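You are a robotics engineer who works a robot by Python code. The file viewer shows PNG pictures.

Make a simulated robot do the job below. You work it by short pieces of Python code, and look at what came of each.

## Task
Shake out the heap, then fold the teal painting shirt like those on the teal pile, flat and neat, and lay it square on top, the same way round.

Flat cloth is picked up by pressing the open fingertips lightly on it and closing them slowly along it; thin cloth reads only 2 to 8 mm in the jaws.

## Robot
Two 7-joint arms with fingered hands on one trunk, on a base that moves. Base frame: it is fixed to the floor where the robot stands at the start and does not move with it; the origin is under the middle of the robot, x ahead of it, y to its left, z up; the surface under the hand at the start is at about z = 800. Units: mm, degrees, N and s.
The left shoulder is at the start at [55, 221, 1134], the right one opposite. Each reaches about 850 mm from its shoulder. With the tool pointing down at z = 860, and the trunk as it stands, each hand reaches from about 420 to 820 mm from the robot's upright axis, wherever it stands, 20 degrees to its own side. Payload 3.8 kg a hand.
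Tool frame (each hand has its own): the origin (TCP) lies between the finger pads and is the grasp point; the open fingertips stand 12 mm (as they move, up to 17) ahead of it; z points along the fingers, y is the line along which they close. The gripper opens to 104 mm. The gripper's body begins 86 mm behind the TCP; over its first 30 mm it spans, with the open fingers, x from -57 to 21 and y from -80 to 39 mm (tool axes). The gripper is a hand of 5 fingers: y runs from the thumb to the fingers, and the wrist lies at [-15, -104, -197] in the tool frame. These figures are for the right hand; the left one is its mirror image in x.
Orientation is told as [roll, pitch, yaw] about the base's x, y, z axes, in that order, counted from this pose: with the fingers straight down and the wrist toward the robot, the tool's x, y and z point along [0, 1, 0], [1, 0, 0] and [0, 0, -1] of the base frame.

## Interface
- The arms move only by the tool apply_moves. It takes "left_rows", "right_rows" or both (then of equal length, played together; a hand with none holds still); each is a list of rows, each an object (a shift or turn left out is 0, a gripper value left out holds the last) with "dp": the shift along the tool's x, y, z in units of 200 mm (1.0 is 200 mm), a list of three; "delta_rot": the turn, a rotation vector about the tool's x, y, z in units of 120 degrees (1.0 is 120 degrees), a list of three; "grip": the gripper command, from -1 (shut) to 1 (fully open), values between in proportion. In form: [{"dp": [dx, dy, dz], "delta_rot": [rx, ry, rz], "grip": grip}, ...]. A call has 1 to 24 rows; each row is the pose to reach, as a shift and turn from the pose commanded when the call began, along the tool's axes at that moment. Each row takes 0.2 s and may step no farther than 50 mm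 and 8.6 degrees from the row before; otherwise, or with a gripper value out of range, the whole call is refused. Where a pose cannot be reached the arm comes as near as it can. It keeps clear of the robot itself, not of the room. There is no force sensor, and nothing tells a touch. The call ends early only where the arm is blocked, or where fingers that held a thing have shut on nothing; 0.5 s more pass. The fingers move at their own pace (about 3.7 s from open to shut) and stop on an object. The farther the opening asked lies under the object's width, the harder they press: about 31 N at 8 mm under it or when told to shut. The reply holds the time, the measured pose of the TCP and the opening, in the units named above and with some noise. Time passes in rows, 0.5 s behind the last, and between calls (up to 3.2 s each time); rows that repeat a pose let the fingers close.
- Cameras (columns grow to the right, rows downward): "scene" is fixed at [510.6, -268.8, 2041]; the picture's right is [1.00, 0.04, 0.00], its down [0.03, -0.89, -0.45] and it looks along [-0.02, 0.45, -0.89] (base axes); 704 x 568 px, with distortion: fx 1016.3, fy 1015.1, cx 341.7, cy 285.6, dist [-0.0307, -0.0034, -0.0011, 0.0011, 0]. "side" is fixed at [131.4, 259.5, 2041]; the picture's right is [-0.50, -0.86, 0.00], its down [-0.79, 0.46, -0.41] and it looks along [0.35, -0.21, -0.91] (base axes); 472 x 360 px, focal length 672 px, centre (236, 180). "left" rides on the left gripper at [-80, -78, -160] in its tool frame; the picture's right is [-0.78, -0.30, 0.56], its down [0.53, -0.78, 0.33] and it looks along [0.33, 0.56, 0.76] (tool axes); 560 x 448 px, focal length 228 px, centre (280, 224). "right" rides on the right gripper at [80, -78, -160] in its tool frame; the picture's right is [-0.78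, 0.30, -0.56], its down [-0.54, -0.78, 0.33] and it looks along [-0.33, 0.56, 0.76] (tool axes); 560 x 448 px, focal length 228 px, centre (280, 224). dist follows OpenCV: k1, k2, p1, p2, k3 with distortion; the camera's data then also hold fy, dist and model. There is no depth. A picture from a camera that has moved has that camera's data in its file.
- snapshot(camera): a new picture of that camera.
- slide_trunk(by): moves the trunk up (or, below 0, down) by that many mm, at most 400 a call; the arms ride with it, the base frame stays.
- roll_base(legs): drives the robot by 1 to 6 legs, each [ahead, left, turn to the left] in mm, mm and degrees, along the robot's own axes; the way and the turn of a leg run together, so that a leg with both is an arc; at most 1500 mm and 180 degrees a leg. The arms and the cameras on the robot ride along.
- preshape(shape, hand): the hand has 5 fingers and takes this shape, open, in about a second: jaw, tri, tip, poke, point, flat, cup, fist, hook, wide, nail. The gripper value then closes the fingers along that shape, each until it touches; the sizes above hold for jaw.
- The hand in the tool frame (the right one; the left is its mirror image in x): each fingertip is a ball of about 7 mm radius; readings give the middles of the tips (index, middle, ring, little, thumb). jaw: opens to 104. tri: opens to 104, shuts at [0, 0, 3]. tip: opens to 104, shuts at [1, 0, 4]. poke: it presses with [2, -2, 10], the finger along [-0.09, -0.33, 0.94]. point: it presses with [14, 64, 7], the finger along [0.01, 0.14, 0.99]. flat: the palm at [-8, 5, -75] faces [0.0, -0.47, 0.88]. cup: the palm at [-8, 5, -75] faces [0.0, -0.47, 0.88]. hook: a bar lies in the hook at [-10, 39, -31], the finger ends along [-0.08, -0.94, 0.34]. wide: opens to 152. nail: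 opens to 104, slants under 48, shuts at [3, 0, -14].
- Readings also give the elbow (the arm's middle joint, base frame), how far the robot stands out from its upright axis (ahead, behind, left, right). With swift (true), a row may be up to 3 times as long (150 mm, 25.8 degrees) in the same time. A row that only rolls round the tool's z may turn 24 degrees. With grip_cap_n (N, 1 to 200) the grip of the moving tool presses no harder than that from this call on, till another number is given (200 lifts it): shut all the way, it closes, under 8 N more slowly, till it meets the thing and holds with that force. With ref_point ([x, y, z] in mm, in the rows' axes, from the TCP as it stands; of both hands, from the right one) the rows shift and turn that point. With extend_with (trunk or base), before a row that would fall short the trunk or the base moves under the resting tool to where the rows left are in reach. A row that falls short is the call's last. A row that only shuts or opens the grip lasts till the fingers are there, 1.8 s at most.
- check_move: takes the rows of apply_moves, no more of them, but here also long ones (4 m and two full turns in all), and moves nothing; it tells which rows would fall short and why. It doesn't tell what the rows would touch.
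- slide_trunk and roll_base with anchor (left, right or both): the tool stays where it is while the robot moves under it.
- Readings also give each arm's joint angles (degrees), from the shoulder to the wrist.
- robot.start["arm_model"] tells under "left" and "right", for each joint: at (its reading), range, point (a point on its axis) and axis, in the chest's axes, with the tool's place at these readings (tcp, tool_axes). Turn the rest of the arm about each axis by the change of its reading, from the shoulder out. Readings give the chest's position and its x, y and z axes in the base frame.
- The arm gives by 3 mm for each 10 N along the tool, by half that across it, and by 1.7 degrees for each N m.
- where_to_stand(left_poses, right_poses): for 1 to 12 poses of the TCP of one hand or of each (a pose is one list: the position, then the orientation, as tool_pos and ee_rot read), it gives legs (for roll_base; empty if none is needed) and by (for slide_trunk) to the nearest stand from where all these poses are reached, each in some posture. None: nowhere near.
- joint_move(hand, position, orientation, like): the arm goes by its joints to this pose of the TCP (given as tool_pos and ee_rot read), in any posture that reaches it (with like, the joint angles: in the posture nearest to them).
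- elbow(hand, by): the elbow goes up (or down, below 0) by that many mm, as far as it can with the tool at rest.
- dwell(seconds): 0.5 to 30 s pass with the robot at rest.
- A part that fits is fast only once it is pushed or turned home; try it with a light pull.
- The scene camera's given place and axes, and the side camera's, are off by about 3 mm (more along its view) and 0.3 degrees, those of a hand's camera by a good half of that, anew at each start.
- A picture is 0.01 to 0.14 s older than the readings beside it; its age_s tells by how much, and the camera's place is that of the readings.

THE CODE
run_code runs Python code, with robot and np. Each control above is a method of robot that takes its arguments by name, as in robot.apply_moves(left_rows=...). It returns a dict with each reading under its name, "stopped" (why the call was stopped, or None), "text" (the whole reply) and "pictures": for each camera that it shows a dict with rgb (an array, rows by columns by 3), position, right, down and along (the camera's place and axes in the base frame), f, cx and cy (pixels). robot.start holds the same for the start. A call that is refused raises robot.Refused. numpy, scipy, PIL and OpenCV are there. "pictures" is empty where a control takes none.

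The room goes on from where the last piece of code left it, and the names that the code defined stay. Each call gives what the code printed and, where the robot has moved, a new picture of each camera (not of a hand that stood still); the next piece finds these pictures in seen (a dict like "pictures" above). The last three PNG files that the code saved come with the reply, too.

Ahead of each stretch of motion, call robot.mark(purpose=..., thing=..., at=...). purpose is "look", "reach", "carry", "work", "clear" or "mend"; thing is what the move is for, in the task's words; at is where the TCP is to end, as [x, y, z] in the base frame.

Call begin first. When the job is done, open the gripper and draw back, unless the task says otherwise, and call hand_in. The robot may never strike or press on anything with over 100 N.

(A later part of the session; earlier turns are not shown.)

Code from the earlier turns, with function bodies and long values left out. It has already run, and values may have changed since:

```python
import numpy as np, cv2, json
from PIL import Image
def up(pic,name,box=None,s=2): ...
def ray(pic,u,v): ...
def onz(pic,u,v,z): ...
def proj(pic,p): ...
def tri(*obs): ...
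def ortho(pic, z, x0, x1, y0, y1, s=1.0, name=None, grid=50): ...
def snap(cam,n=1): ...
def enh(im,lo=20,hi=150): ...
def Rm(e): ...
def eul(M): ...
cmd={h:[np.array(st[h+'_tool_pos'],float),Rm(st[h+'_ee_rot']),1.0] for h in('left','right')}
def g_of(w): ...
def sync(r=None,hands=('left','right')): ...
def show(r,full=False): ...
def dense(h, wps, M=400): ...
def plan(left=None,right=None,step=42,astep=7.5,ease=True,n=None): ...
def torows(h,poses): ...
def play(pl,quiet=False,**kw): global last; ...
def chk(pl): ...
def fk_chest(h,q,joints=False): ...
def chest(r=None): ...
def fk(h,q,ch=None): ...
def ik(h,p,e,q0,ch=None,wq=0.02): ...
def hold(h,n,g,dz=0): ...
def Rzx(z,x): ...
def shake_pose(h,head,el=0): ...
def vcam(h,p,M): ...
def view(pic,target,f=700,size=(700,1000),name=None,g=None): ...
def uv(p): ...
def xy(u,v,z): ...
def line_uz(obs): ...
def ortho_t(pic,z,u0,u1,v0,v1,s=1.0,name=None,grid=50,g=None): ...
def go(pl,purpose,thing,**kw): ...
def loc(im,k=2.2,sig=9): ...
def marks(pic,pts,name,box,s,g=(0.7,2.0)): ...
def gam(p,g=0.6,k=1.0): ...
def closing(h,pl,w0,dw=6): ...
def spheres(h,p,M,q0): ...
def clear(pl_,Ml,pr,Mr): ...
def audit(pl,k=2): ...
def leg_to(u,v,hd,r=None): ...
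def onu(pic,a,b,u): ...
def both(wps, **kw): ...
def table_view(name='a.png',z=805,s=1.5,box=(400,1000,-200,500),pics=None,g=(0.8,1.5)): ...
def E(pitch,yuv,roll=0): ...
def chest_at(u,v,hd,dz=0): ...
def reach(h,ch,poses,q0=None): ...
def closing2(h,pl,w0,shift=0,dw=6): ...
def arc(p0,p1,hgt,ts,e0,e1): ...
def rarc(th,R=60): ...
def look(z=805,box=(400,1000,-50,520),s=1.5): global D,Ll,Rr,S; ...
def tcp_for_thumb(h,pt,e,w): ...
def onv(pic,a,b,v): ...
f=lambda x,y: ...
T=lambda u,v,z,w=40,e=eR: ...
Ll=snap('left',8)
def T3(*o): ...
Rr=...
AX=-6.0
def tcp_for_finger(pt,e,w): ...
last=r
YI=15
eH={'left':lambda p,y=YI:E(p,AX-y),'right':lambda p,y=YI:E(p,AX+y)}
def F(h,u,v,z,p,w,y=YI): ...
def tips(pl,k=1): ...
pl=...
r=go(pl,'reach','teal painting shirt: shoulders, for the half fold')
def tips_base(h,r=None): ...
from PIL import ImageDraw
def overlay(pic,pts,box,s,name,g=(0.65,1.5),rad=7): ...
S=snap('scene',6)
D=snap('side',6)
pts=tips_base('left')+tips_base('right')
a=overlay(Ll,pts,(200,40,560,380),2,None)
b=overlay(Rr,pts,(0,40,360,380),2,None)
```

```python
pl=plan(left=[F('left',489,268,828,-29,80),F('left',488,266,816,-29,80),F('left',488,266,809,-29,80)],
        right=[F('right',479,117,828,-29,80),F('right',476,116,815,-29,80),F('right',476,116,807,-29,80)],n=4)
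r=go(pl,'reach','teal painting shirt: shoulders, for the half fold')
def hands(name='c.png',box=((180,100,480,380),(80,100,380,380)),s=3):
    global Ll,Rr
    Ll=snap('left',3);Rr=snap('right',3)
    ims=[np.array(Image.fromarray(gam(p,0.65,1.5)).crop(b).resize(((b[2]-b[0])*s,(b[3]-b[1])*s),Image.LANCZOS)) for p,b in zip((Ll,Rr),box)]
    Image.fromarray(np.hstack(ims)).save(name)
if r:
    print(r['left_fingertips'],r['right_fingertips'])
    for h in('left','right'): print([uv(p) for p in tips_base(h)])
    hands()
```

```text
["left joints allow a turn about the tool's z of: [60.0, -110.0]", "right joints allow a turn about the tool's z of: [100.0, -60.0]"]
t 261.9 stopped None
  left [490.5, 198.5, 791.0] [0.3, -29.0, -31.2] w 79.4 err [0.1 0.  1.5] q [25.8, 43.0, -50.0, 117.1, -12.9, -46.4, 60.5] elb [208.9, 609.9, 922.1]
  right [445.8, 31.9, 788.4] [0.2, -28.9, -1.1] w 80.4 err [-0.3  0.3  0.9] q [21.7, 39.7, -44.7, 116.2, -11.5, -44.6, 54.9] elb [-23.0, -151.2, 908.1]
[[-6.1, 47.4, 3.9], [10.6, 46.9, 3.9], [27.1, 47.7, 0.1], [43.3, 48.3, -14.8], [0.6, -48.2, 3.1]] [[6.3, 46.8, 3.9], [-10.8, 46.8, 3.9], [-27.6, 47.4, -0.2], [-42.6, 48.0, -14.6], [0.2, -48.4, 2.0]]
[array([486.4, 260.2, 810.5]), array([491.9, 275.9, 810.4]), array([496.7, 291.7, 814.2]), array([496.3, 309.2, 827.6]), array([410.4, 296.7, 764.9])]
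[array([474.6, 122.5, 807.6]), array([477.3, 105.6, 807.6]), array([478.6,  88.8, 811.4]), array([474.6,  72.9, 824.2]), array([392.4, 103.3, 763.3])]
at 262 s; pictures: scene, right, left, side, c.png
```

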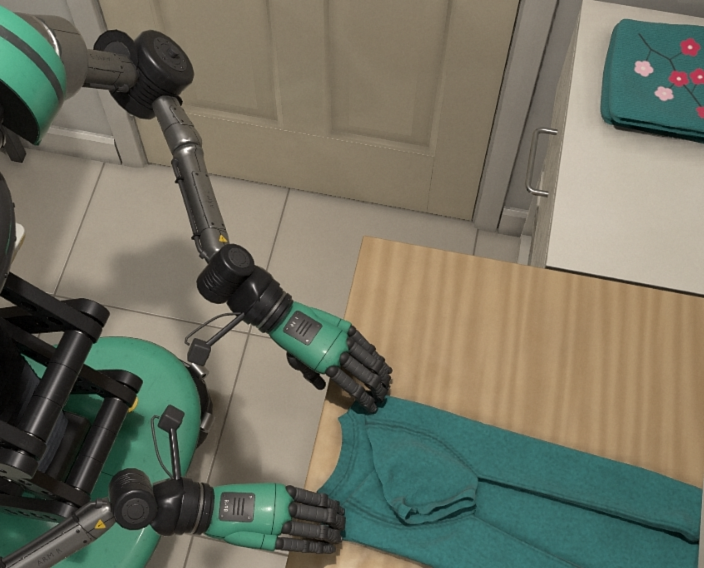

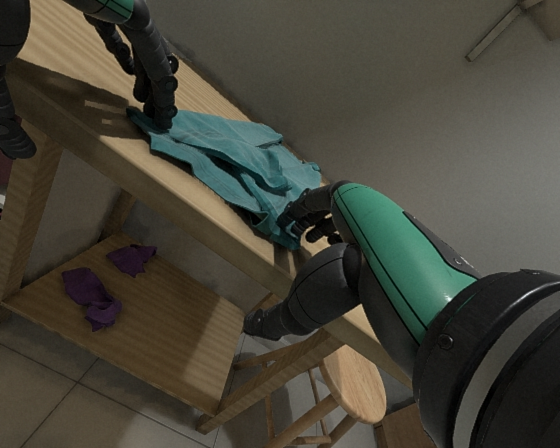

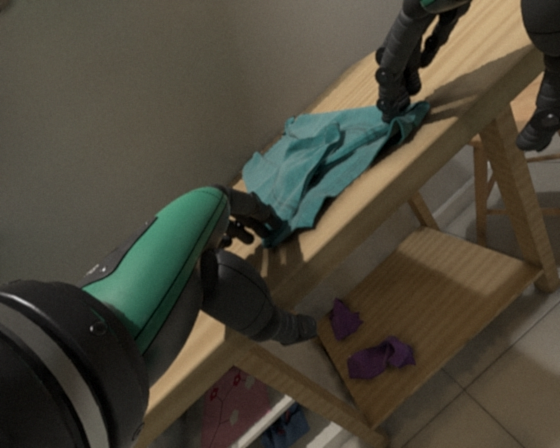

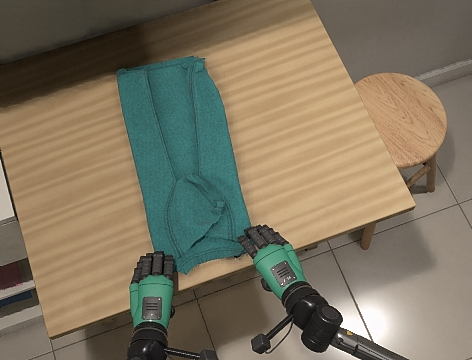

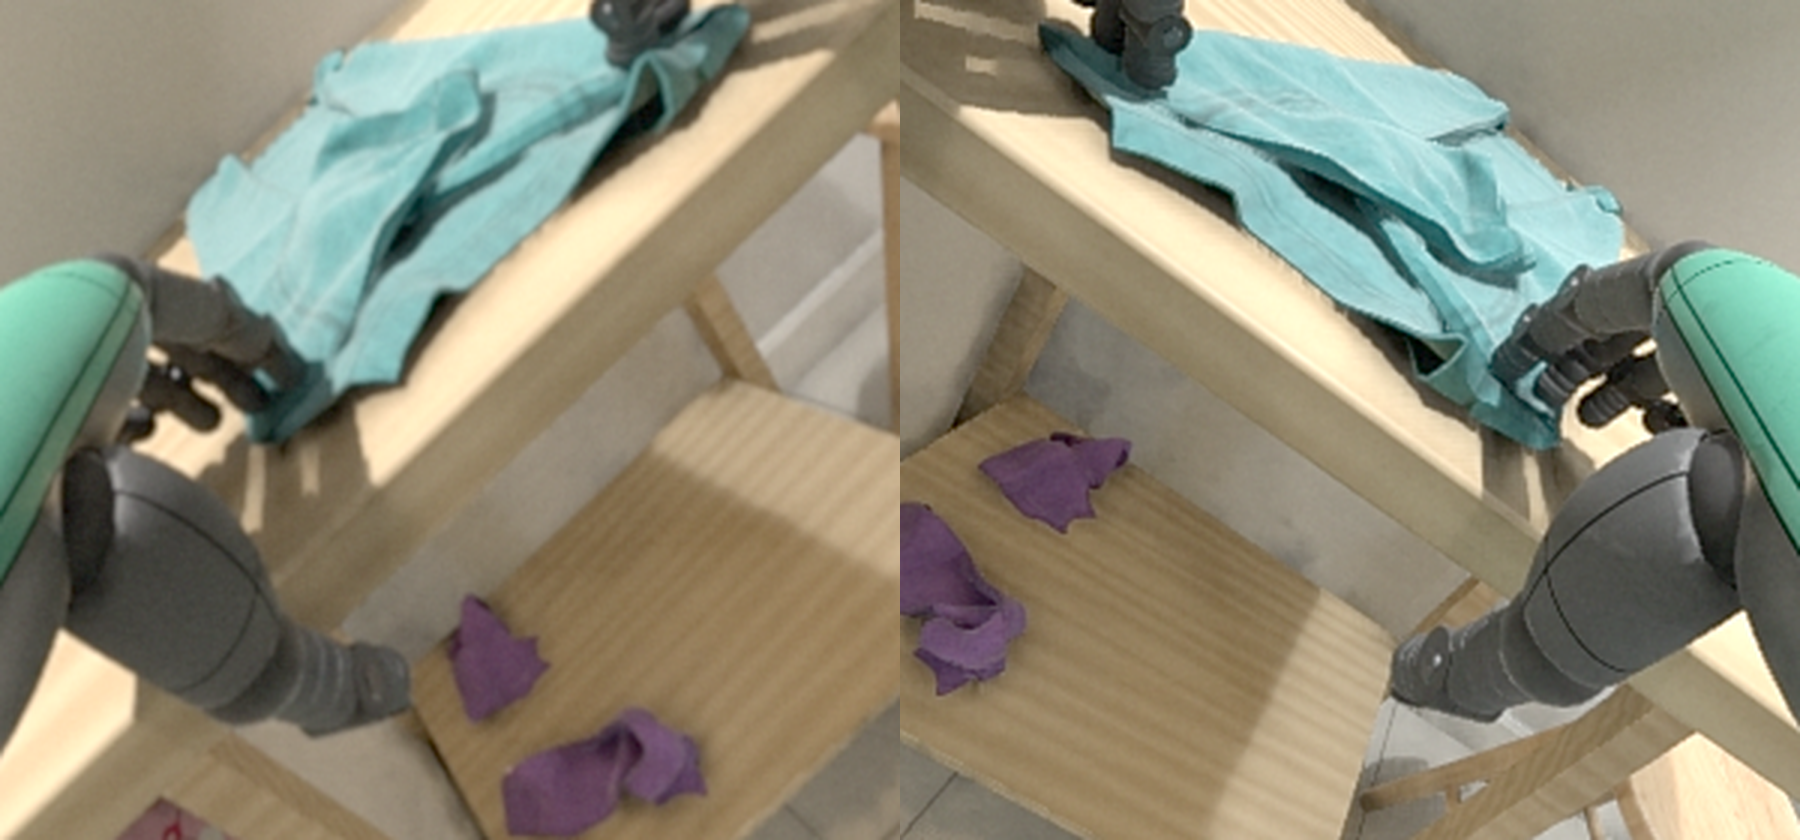

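```python
pl=plan(left=[F('left',459,269,808.5,-35,80),F('left',430,272,808.5,-41,80)],
        right=[F('right',452,118.5,806.2,-35,80),F('right',428,121,806.2,-41,80)],n=6)
r=go(pl,'reach','teal painting shirt: slide the shoulders over the edge')
if r:
    for h in('left','right'): print([uv(p) for p in tips_base(h)])
    hands()
    S=snap('scene',2);D=snap('side',3);table_view('a.png',802,1.6,(380,1000,-50,400))
```

```text
["left joints allow a turn about the tool's z of: [100.0, -80.0]", "right joints allow a turn about the tool's z of: [60.0, -100.0]"]
t 263.6 stopped None
  left [438.4, 211.4, 781.5] [0.1, -41.2, -31.1] w 79.6 err [-0.2 -0.6  1. ] q [5.9, 42.5, -44.4, 121.4, -48.0, -38.2, 79.5] elb [136.0, 631.0, 904.9]
  right [404.4, 45.3, 778.5] [0.0, -40.8, -1.0] w 80.2 err [-0.3  0.5  0.3] q [3.2, 37.4, -38.4, 119.1, -44.2, -33.3, 72.0] elb [-91.8, -122.1, 890.0]
[array([428.1, 265.6, 809.8]), array([433.7, 281.3, 809.5]), array([437.8, 297.4, 812.9]), array([434.8, 315.9, 824.5]), array([362.8, 297.8, 747.4])]
[array([426.7, 127.7, 806.1]), array([429.4, 110.9, 806.1]), array([429.9,  93.9, 809.6]), array([423.4,  77.7, 820.9]), array([355.3, 110.1, 745.4])]
at 264 s; pictures: scene, right, left, side, c.png, a.png
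```

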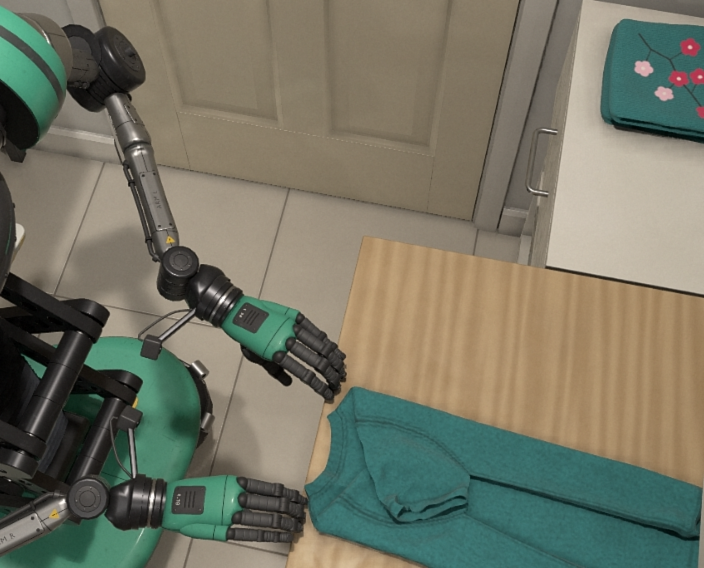

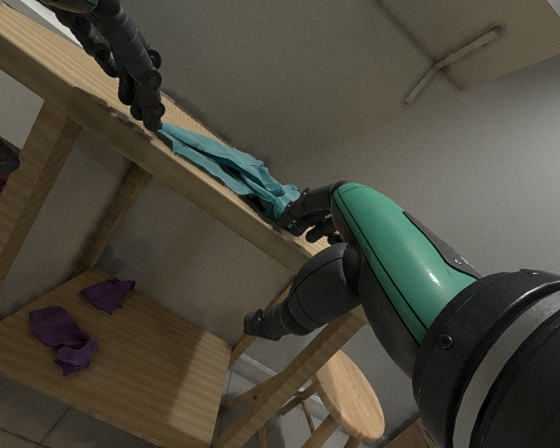

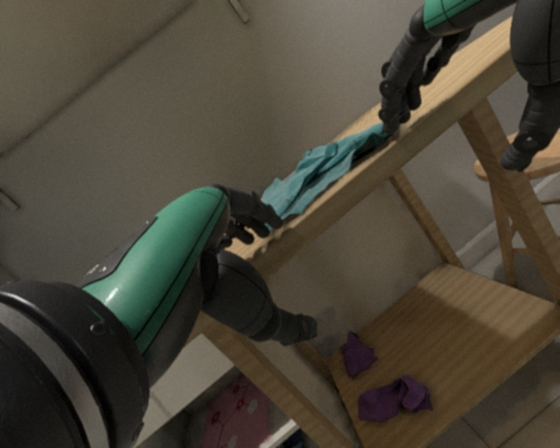

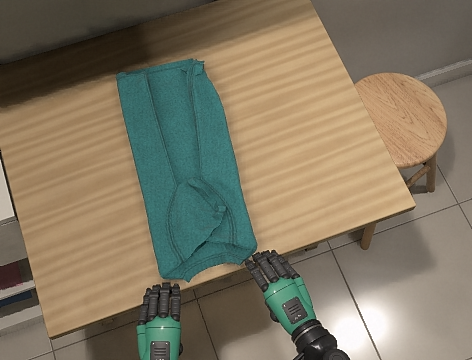

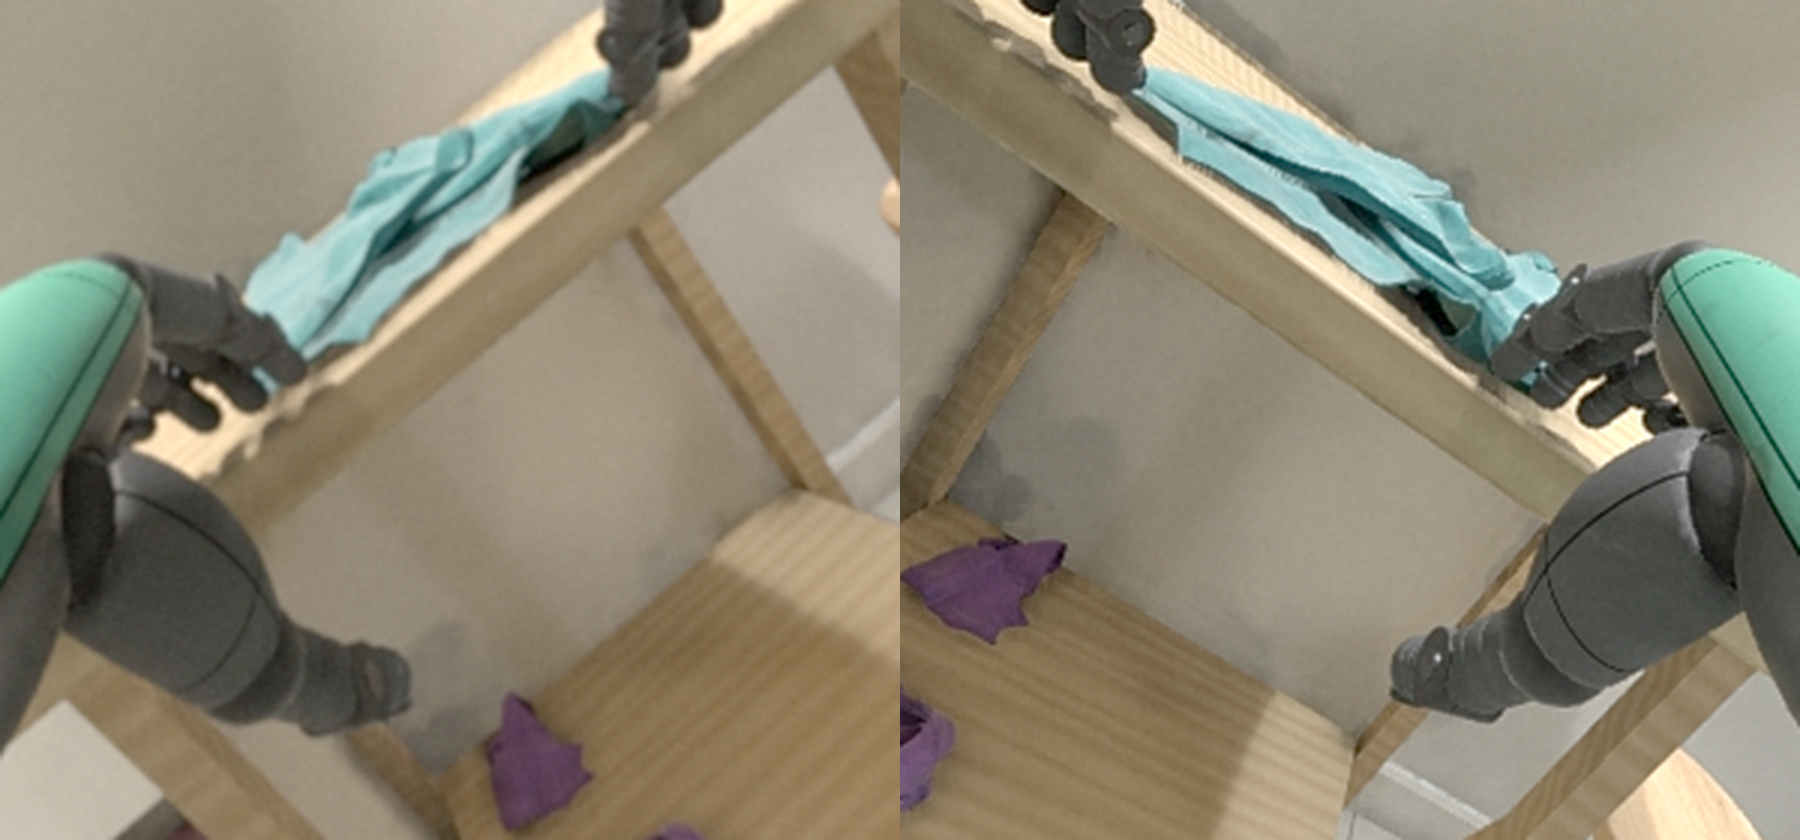

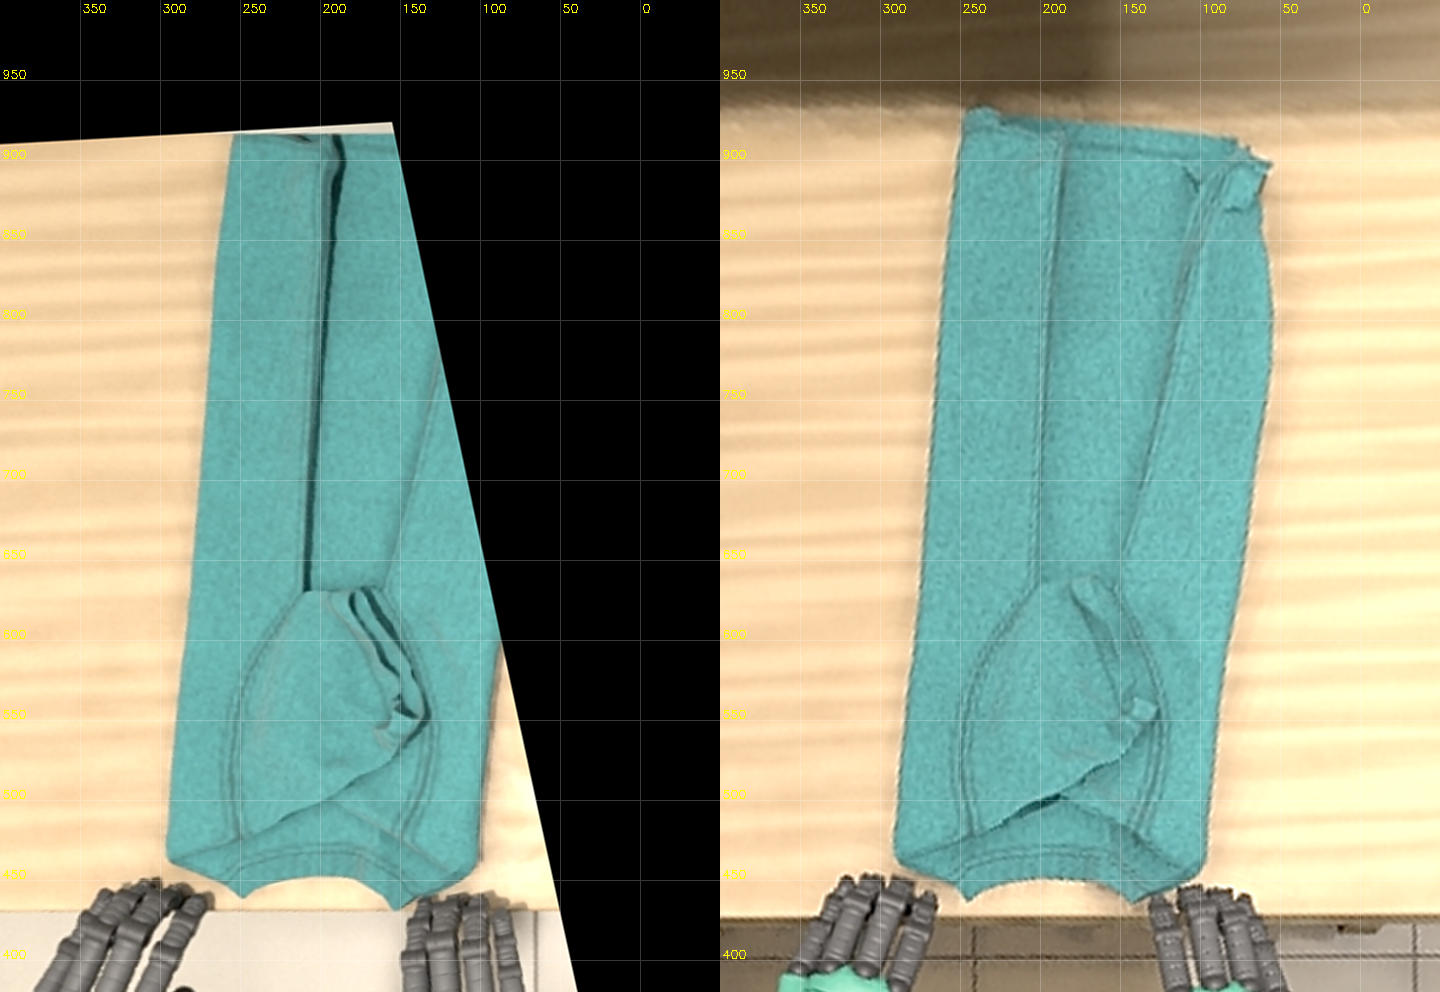

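```python
pl=plan(left=[F('left',436,271,828,-41,80),F('left',460,269,833,-41,80),F('left',475,267,824,-41,80),F('left',476,267,806.5,-41,80)],
        right=[F('right',430,121,827,-41,80),F('right',450,119,833,-41,80),F('right',463,117,825,-41,80),F('right',464,117,803.5,-41,80)],step=22)
r=go(pl,'mend','teal painting shirt: slide the shoulders over the edge')
if r:
    print(r['left_fingertips'],r['right_fingertips'])
    for h in('left','right'): print([uv(p) for p in tips_base(h)])
    hands()
```

```text
["left joints allow a turn about the tool's z of: [310.0, -90.0]", "right joints allow a turn about the tool's z of: [70.0, -310.0]"]
t 265.0 stopped None
  left [482.9, 198.6, 780.5] [0.2, -41.3, -31.3] w 80.0 err [-0.1 -0.4  2. ] q [13.5, 39.3, -44.7, 114.1, -42.4, -35.2, 76.9] elb [162.1, 610.0, 898.0]
  right [439.2, 34.9, 776.4] [0.0, -41.2, -0.9] w 80.6 err [-0.2  0.4  0.9] q [9.4, 35.1, -39.1, 112.9, -40.8, -31.1, 70.9] elb [-64.1, -120.0, 884.9]
[[-5.3, 47.8, 3.4], [10.5, 47.9, 3.5], [27.1, 47.7, 0.1], [43.3, 48.3, -14.8], [0.6, -48.2, 3.1]] [[6.3, 46.8, 3.9], [-11.0, 48.2, 4.0], [-27.6, 47.4, -0.2], [-42.6, 48.0, -14.6], [0.2, -48.4, 2.0]]
[array([474.3, 261.5, 809.5]), array([480.1, 276.2, 809.5]), array([483.8, 292.5, 812. ]), array([480.9, 311. , 823.6]), array([409. , 293.1, 746.4])]
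[array([462.6, 123.6, 804.3]), array([466.4, 106.7, 805.1]), array([465.8,  89.8, 807.8]), array([459.2,  73.6, 819. ]), array([391.6, 106. , 743. ])]
at 265 s; pictures: scene, right, left, side, c.png
```

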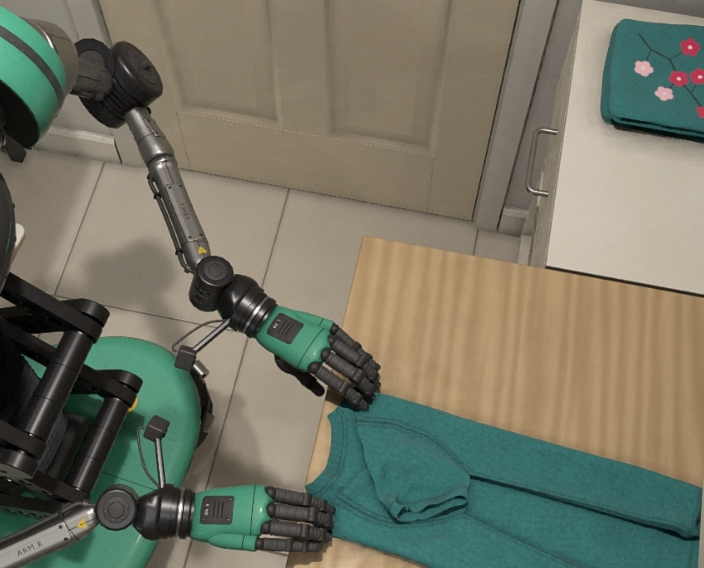

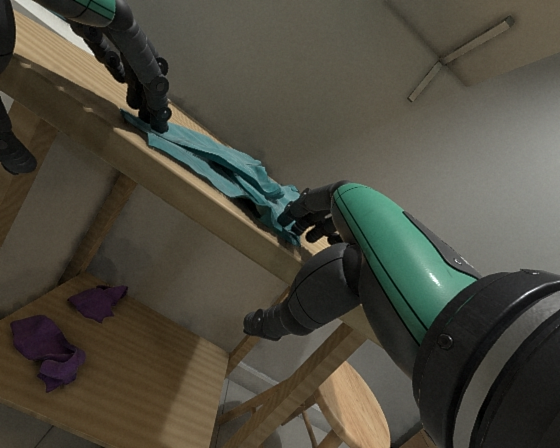

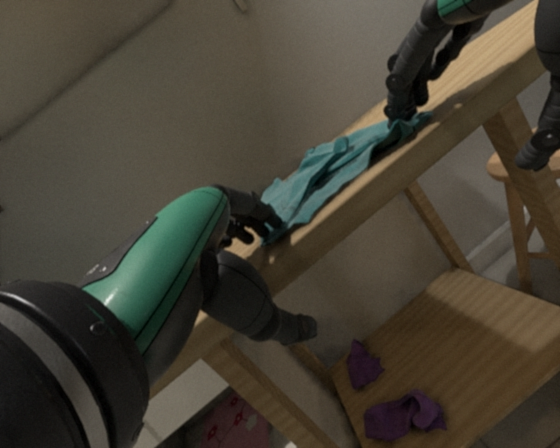

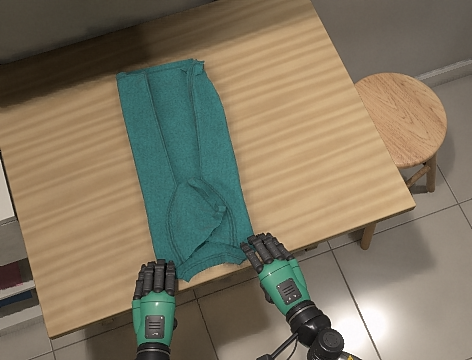

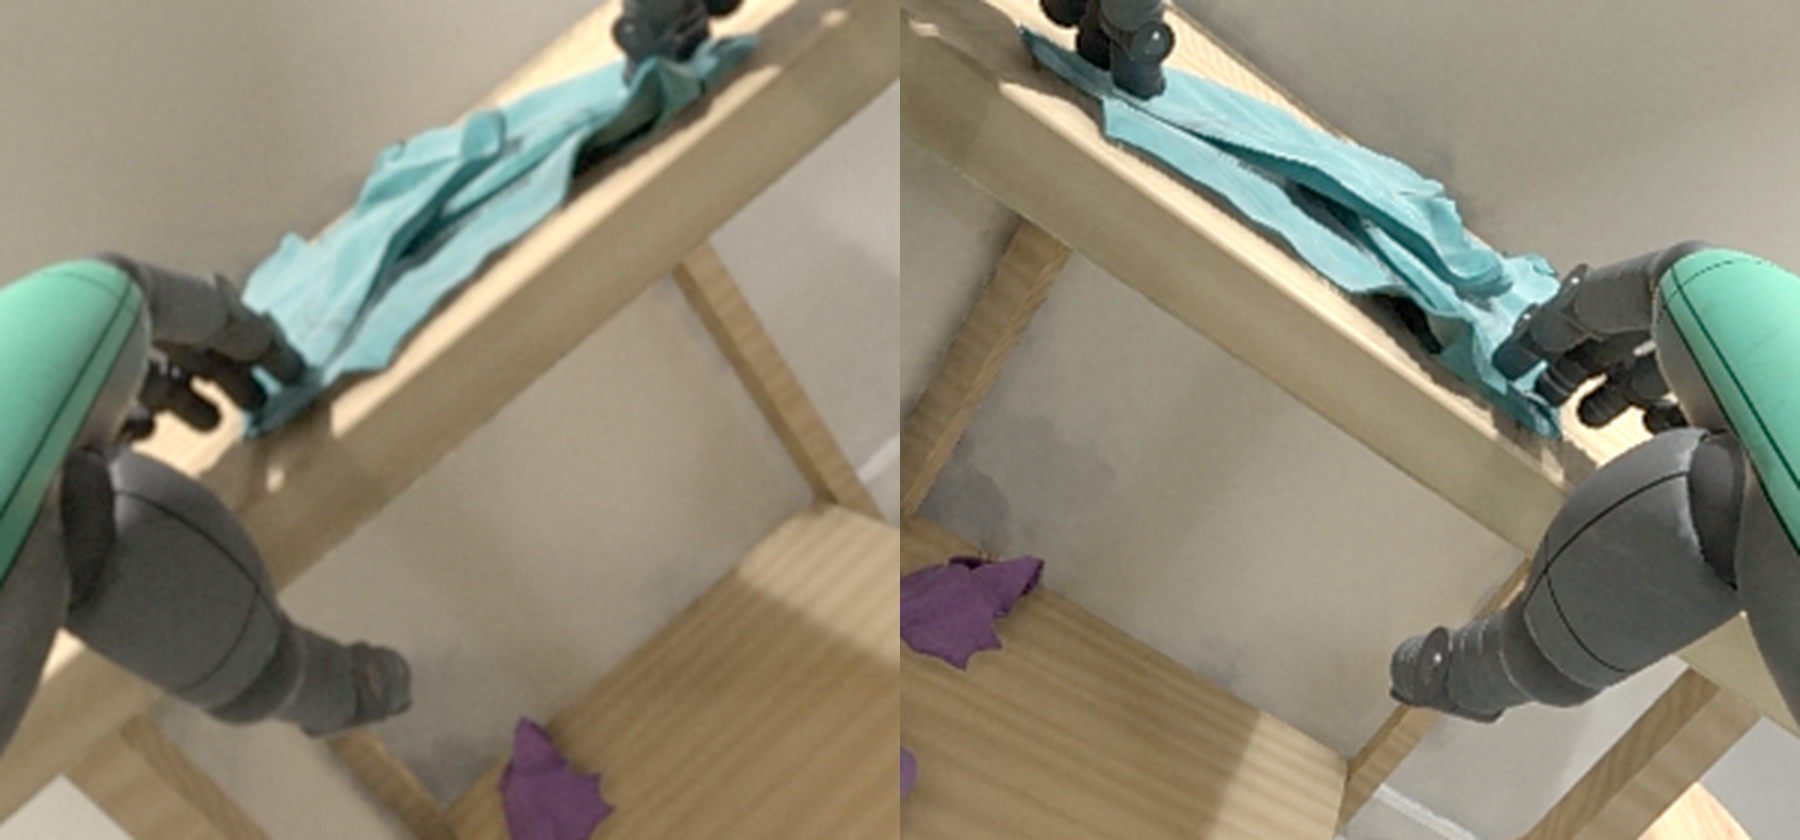

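```python
pl=plan(left=[F('left',472,267.4,805,-41,80),F('left',431,271.5,805,-41,80)],
        right=[F('right',461,117.3,801.8,-41,80),F('right',428,120.5,801.8,-41,80)],n=7)
r=go(pl,'reach','teal painting shirt: slide the shoulders over the edge')
if r:
    print(r['left_fingertips'],r['right_fingertips'])
    for h in('left','right'): print([uv(p) for p in tips_base(h)])
    hands()
    S=snap('scene',2);D=snap('side',3);table_view('a.png',802,1.6,(380,1000,-50,400))
```

```text
["left joints allow a turn about the tool's z of: [100.0, -80.0]", "right joints allow a turn about the tool's z of: [60.0, -100.0]"]
t 266.8 stopped None
  left [439.9, 211.5, 780.1] [0.1, -41.5, -31.0] w 79.0 err [0.4 0.2 3.1] q [5.9, 42.1, -44.3, 120.7, -48.9, -37.8, 80.2] elb [135.2, 629.1, 903.9]
  right [404.3, 44.9, 775.9] [0.0, -41.4, -0.9] w 81.1 err [-0.3  0.6  2.1] q [2.0, 36.3, -37.3, 118.3, -45.9, -31.7, 72.6] elb [-96.1, -117.1, 888.1]
[[-5.5, 46.6, 4.4], [11.1, 46.6, 3.7], [27.1, 47.7, 0.1], [43.3, 48.3, -14.8], [0.6, -48.2, 3.1]] [[6.3, 46.8, 3.9], [-10.7, 46.6, 3.7], [-27.6, 47.4, -0.2], [-42.6, 48.0, -14.6], [0.2, -48.4, 2.0]]
[array([429.4, 266.7, 807.7]), array([434.8, 282.4, 808.2]), array([439.1, 297.9, 811.7]), array([436. , 316.4, 823.2]), array([364.4, 298.1, 745.8])]
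[array([426.4, 127.3, 803.9]), array([428.8, 110.5, 803.9]), array([429.5,  93.5, 807.4]), array([423. ,  77.3, 818.6]), array([355.6, 109.7, 742.4])]
at 267 s; pictures: scene, right, left, side, c.png, a.png
```

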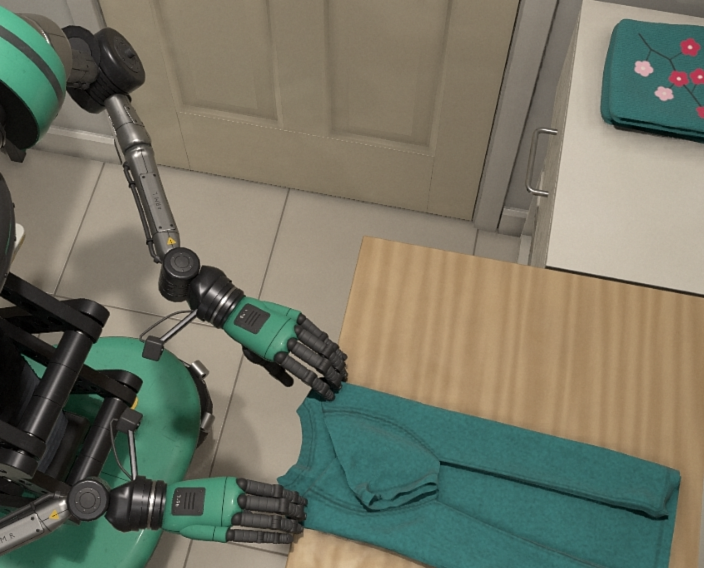

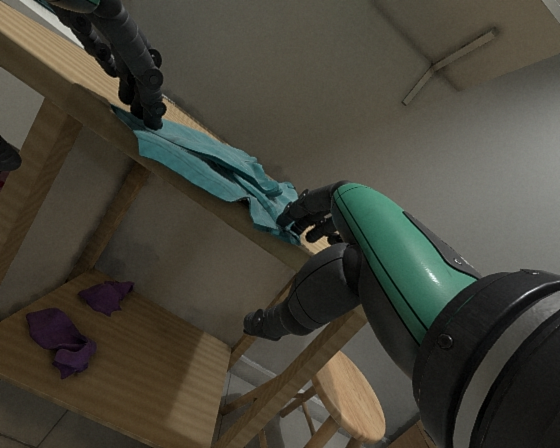

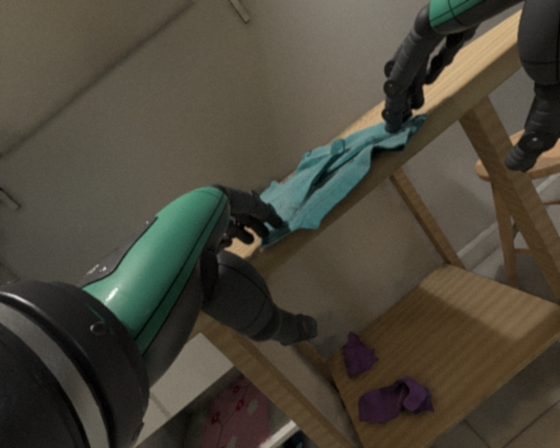

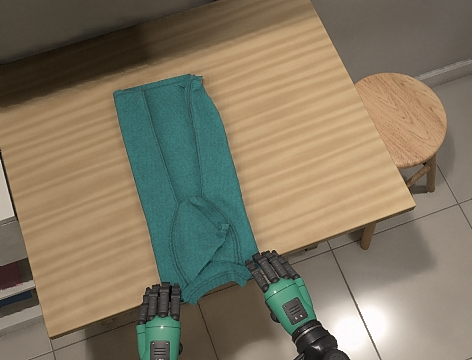

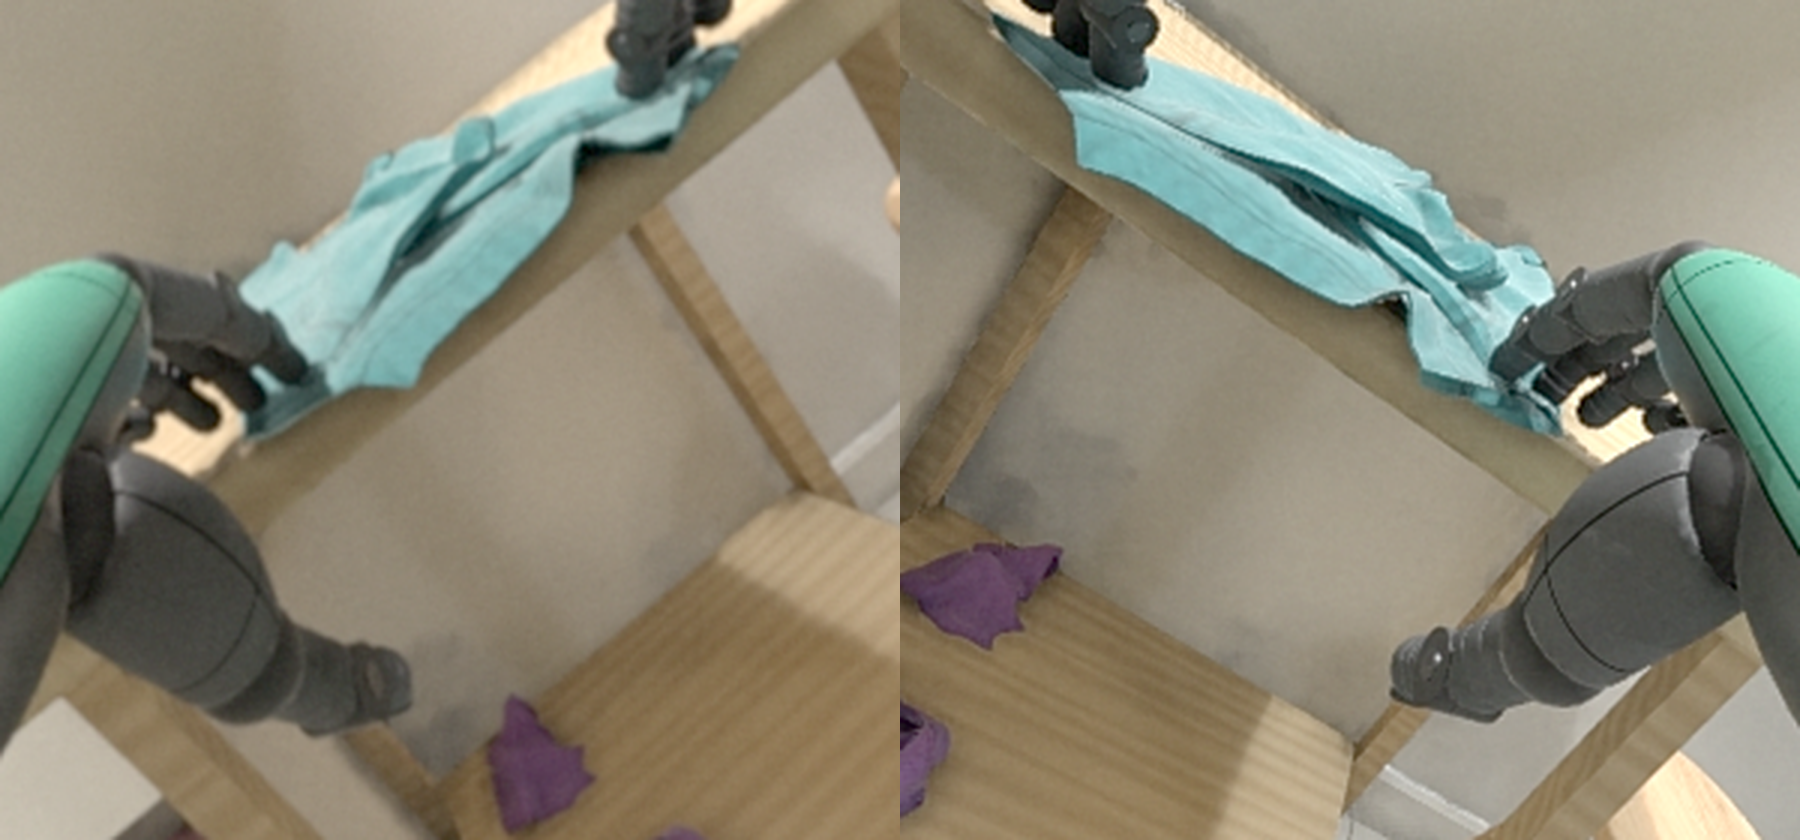

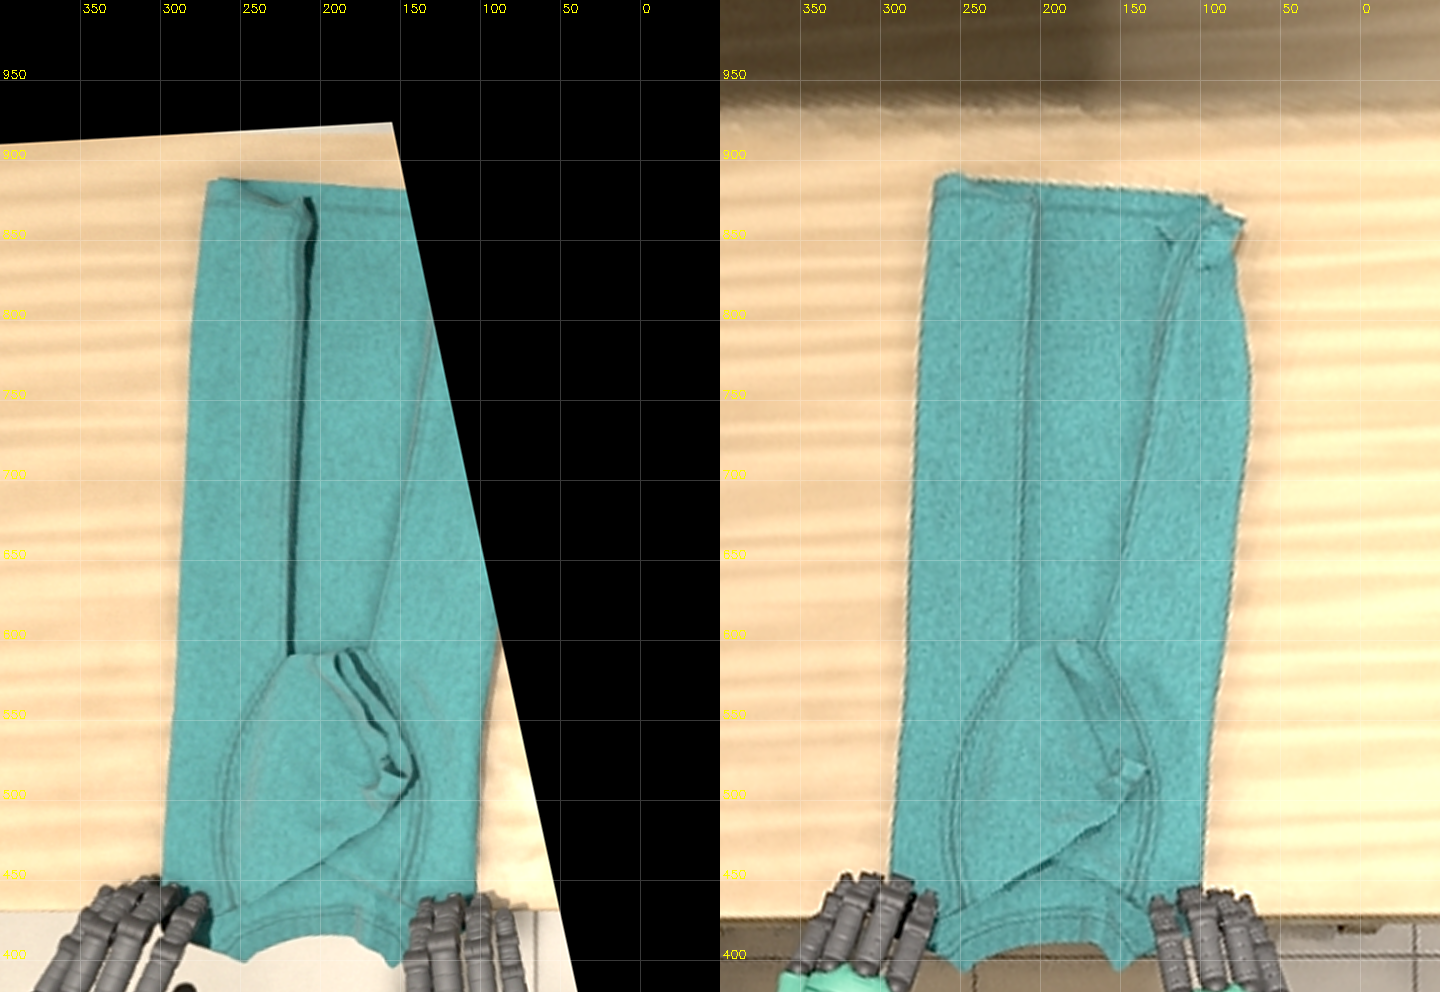

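```python
pl={'left':[],'right':[]}
def add(pl,h,t,w=None):
    pl[h].append((t[0],Rm(t[1]),g_of(t[2] if w is None else w)))
add(pl,'left',F('left',425.5,272,805.5,-41,80));add(pl,'right',F('right',423,121,802.3,-41,80))
for w in list(range(74,1,-6))+[0,0]:
    k=np.clip((26-w)/24,0,1)
    add(pl,'left',F('left',425.5,272,807.5+3*k,-41,max(w,2)),w);add(pl,'right',F('right',423,121,804+3*k,-41,max(w,2)),w)
r=go(pl,'reach','teal painting shirt: grip both shoulders')
if r:
    for h in('left','right'): print(uv(cmd[h][0]),[uv(p) for p in tips_base(h)])
    hands()
```

```text
["left joints allow a turn about the tool's z of: [100.0, -90.0]", "right joints allow a turn about the tool's z of: [70.0, -100.0]"]
t 271.3 stopped None
  left [458.6, 197.5, 810.1] [0.2, -41.2, -31.2] w 0.0 err [-0.8 -0.   2.1] q [11.9, 41.5, -44.9, 122.2, -38.8, -40.4, 72.5] elb [158.2, 620.0, 904.0]
  right [428.9, 45.2, 807.3] [0.0, -41.3, -1.0] w 0.0 err [-0.3  0.1  2.8] q [9.1, 36.6, -39.2, 119.6, -35.9, -35.9, 65.8] elb [-68.0, -125.9, 889.0]
[417.6 275.  808. ] [array([421. , 265.6, 810.2]), array([427.7, 276.9, 810.1]), array([426. , 299.8, 808.5]), array([425.4, 316.7, 820.3]), array([414. , 274.2, 801.3])]
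[414.6 119.7 804.5] [array([421.2, 128.4, 808.3]), array([423.8, 110.3, 806.6]), array([419.2,  93.5, 806.2]), array([413.9,  75.7, 817.3]), array([411.7, 119.9, 801.2])]
at 272 s; pictures: scene, right, left, side, c.png
```

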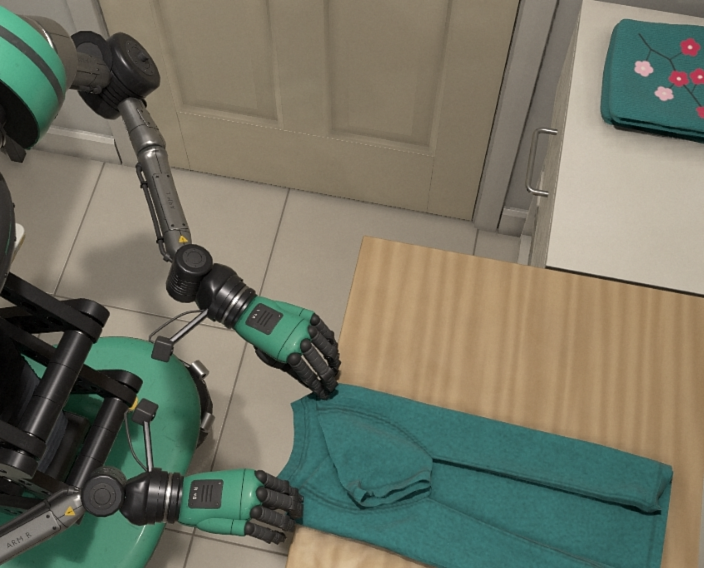

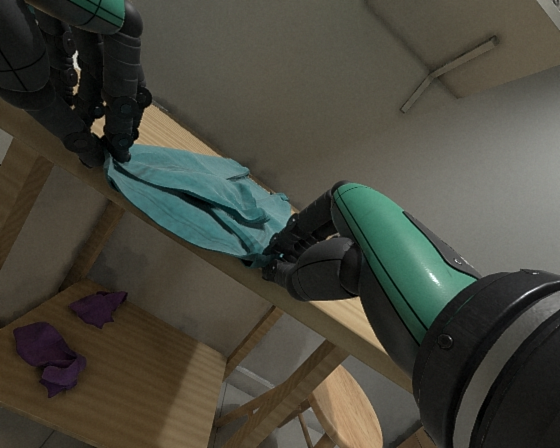

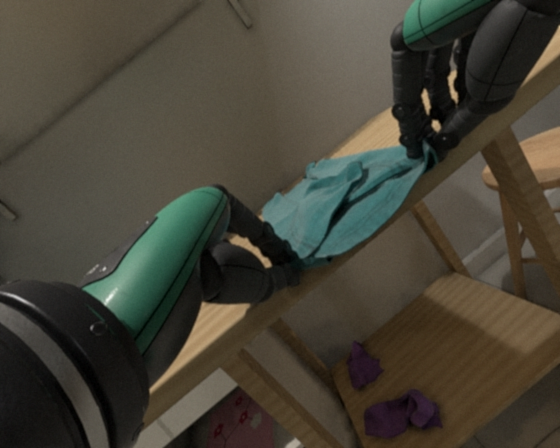

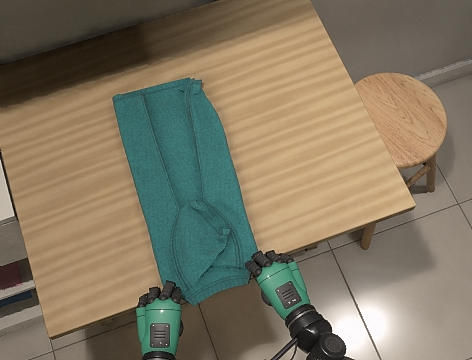

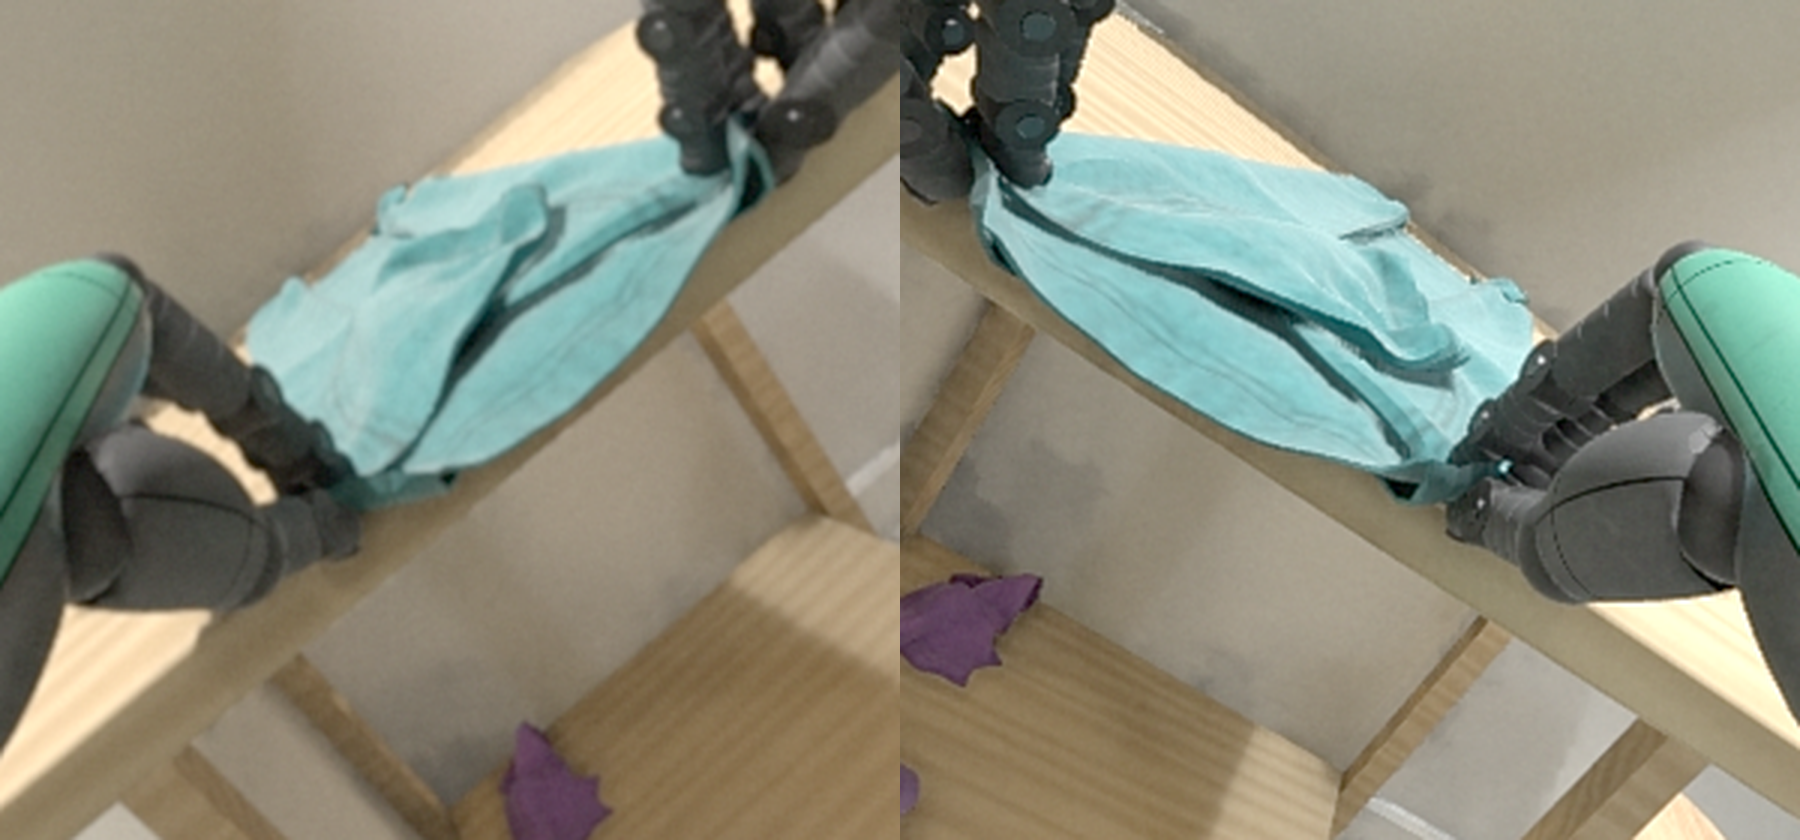

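```python
pl=plan(left=[(xy(414,275.3,822),None,0),(xy(408,275.7,865),None,0),(xy(403,276,920),None,0)],
        right=[(xy(410,120,819),None,0),(xy(402,120.6,862),None,0),(xy(396,121,917),None,0)],step=28)
r=go(pl,'work','teal painting shirt: fold in half')
if r:
    hands(box=((160,60,560,448),(0,60,400,448)),s=2)
    S=snap('scene',2);D=snap('side',3);table_view('a.png',802,1.6,(380,1000,-50,400))
```

```text
["left joints allow a turn about the tool's z of: [310.0, -100.0]", "right joints allow a turn about the tool's z of: [90.0, -310.0]"]
t 275.1 stopped None
  left [444.3, 201.4, 920.8] [0.3, -41.0, -31.3] w 0.0 err [-0.9  0.3  0.8] q [21.1, 47.5, -43.4, 139.1, -18.7, -55.7, 60.7] elb [196.1, 633.9, 932.1]
  right [410.6, 50.1, 917.5] [0.0, -41.0, -1.1] w 0.0 err [-0.5  0.4  0.5] q [17.6, 44.0, -38.8, 137.3, -17.1, -52.9, 56.1] elb [-45.2, -163.9, 918.1]
at 275 s; pictures: scene, right, left, side, c.png, a.png
```

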